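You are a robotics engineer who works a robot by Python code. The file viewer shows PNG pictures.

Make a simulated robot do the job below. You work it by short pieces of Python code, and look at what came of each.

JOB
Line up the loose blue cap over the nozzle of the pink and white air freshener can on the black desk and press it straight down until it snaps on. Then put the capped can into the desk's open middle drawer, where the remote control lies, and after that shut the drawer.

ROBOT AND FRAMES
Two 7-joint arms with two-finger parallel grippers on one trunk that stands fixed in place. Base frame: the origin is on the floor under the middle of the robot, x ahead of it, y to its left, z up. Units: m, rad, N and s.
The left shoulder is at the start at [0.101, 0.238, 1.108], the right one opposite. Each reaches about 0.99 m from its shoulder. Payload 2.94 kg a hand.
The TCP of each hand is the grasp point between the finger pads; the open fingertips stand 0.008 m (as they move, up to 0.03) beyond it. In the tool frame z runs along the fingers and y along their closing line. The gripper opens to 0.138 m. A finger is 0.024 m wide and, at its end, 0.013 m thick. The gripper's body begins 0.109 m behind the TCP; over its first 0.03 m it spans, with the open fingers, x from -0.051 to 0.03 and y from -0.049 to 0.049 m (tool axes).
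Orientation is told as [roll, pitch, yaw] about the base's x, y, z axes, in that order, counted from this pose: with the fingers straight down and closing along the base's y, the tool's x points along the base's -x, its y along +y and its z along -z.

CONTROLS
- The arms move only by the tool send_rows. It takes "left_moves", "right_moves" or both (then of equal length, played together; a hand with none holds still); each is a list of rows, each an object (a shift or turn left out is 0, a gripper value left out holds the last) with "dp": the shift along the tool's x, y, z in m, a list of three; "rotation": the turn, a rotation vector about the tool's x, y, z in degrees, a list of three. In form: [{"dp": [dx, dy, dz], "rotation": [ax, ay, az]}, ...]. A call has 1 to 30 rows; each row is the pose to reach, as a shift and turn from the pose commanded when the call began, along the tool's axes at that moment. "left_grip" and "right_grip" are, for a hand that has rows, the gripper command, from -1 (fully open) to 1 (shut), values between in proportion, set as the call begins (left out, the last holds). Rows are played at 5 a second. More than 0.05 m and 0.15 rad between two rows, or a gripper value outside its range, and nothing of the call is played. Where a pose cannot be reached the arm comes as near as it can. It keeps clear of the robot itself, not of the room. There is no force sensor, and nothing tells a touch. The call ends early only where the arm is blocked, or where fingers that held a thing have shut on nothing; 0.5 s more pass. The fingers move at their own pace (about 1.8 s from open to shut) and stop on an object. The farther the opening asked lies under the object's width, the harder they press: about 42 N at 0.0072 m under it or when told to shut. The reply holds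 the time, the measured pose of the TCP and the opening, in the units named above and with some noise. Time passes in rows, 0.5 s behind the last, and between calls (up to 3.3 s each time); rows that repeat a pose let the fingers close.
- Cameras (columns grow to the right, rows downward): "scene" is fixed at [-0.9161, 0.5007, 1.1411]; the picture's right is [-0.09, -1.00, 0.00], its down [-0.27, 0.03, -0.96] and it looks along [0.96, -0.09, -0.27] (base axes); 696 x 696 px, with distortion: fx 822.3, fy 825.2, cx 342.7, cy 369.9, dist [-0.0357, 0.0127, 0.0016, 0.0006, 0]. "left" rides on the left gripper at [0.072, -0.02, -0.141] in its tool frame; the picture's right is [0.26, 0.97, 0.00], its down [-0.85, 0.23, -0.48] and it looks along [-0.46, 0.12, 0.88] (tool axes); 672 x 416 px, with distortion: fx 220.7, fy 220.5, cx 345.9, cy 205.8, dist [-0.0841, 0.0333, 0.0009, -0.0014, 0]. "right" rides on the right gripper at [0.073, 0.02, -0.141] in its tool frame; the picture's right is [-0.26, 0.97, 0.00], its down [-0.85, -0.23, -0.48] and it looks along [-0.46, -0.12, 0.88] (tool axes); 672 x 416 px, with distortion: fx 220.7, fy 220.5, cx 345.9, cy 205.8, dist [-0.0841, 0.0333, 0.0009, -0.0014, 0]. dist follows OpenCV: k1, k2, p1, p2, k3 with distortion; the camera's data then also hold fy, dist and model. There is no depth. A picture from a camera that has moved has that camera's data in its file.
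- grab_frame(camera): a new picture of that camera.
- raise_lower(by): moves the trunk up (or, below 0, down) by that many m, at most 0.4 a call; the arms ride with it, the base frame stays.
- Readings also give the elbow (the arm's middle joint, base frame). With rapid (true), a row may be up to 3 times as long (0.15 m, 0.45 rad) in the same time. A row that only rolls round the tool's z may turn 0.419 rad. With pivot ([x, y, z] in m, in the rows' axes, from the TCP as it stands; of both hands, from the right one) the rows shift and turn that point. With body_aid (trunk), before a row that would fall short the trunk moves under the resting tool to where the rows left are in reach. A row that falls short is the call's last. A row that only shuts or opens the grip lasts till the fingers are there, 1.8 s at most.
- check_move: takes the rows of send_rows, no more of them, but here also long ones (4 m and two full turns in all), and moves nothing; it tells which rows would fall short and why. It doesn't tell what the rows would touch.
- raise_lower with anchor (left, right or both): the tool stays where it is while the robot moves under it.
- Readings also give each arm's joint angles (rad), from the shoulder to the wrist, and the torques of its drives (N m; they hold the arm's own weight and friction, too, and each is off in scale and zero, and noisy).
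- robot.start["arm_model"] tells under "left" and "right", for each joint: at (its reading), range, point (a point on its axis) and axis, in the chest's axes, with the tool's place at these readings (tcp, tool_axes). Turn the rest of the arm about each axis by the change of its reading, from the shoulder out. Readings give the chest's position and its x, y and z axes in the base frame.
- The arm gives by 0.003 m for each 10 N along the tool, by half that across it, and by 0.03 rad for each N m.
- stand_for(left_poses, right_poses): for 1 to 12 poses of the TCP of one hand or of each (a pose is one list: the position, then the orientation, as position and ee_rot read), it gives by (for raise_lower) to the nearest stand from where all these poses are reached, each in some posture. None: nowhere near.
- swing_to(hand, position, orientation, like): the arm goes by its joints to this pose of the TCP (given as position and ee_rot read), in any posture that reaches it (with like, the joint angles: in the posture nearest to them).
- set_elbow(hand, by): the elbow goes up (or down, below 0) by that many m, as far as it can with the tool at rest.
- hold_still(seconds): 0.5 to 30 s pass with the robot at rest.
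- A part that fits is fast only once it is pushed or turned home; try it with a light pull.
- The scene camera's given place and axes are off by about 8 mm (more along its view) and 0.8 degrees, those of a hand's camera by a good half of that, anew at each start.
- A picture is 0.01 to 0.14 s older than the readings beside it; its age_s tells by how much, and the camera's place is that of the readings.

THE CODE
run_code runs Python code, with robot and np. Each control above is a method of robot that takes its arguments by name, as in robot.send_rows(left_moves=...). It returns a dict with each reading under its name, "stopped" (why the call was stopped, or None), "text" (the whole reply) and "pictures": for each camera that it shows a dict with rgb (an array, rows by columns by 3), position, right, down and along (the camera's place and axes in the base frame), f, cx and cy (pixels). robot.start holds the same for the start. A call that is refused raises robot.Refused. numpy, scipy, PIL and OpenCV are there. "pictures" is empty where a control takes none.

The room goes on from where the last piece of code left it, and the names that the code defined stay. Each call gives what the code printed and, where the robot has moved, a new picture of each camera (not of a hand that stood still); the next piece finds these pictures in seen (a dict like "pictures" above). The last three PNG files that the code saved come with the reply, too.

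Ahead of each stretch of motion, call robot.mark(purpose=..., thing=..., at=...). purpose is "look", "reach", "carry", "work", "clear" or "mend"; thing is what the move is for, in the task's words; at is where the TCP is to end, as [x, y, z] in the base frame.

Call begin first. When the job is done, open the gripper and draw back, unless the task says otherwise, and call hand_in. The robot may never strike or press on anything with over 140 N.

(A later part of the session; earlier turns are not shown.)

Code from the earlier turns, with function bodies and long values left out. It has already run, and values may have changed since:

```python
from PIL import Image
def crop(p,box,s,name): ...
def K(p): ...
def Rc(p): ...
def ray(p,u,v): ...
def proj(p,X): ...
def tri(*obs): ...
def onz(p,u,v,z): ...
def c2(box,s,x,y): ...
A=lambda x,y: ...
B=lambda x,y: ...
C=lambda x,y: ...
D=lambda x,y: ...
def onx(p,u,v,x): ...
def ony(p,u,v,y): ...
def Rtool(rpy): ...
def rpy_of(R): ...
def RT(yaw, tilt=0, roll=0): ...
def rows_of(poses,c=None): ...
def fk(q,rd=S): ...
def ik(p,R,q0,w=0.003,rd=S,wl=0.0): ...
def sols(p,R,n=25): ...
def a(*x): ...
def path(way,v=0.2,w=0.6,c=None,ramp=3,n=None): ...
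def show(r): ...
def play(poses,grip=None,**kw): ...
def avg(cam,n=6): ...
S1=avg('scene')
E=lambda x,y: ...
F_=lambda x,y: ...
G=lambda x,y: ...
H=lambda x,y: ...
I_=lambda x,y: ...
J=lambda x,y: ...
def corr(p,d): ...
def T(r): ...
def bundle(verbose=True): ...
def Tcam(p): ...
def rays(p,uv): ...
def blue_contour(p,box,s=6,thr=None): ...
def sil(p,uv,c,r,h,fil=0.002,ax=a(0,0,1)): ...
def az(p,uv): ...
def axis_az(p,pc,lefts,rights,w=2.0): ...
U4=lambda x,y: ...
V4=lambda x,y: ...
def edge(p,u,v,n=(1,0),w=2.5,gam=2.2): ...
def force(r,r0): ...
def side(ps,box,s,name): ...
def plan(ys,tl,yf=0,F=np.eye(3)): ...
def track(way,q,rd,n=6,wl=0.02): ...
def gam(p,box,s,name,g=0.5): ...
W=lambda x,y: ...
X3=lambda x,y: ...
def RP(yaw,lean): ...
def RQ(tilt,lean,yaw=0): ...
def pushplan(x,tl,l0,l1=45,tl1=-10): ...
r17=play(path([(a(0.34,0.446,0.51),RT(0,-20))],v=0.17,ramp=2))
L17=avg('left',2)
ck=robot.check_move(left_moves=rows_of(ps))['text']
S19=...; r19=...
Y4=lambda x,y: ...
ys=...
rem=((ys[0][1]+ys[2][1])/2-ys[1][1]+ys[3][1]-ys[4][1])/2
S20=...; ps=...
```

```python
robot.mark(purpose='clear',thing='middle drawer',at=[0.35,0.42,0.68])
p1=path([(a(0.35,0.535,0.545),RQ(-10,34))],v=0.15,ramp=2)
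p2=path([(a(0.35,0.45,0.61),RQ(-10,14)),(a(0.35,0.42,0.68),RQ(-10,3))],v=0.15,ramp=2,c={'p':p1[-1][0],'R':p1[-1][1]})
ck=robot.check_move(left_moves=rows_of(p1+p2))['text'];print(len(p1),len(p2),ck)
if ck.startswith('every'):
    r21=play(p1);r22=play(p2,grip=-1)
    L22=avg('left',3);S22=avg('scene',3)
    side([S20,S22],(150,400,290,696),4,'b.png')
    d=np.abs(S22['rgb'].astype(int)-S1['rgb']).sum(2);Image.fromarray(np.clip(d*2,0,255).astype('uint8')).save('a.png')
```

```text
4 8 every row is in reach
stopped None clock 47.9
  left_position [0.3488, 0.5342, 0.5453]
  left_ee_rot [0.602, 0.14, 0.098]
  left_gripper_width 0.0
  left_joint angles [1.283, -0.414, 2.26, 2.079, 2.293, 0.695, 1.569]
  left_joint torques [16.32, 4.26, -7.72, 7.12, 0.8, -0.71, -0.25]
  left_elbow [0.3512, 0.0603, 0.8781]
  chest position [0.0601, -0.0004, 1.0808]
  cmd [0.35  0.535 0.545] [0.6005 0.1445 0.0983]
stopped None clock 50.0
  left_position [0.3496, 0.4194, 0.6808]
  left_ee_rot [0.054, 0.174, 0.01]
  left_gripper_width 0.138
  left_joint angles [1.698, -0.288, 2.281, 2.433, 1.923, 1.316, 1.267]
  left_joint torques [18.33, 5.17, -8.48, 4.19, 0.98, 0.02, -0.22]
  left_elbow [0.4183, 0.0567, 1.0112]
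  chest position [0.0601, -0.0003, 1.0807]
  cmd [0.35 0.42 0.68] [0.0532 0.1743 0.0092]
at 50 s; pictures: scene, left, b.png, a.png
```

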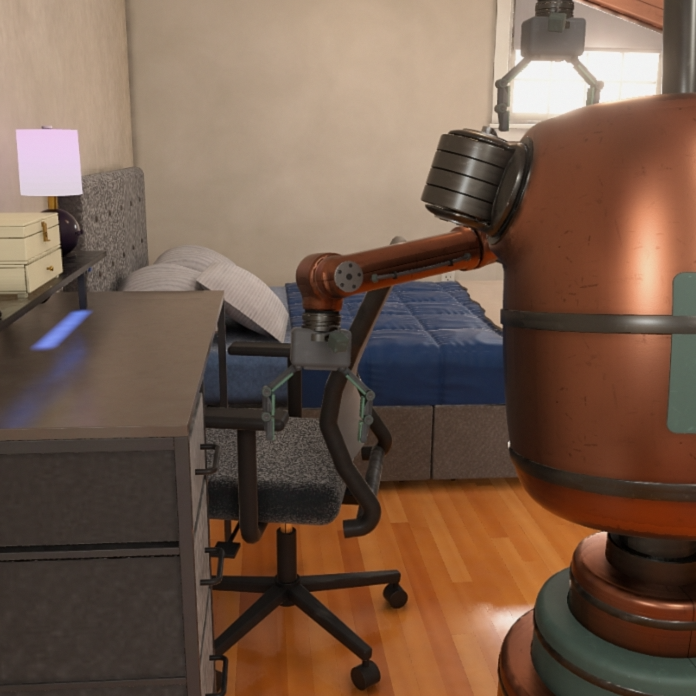

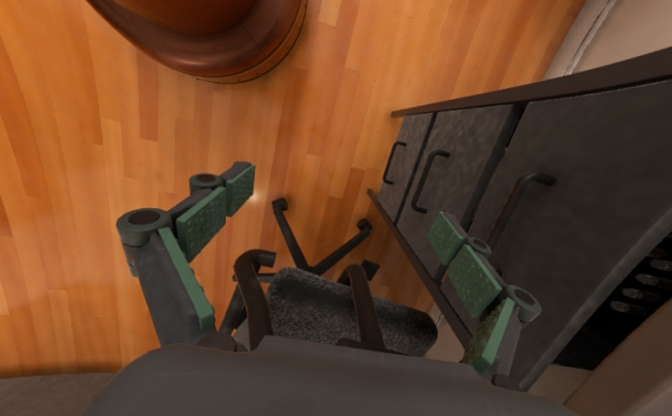

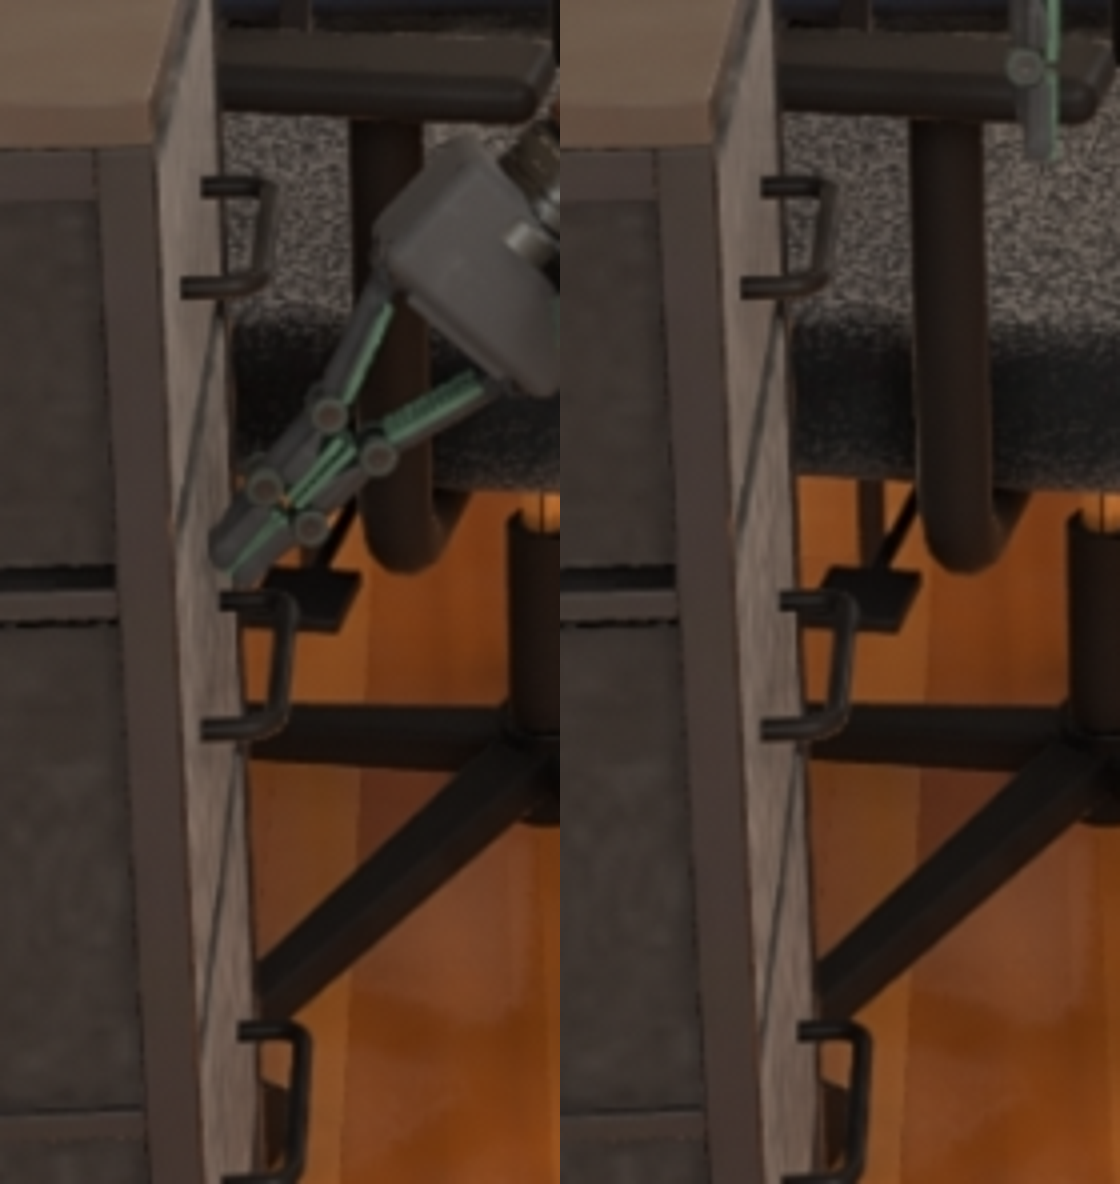

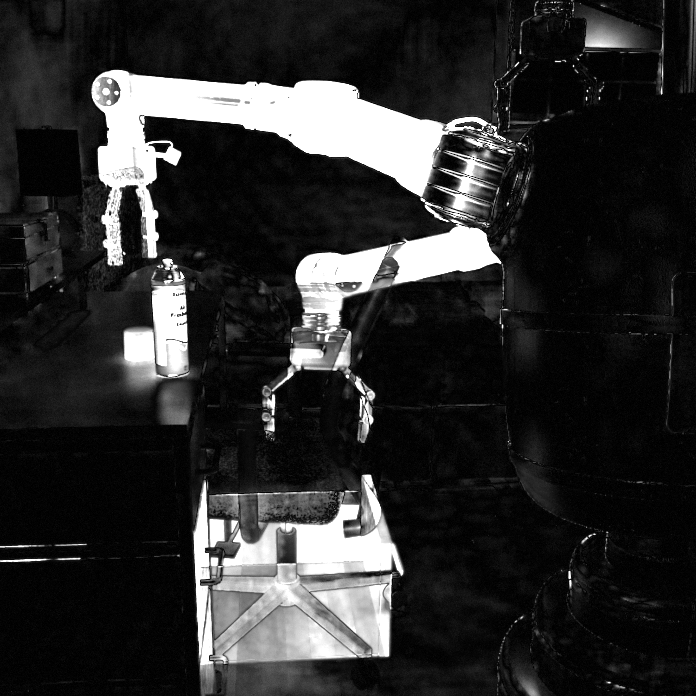

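Request:
hand_in()

```text
Handed in.
```

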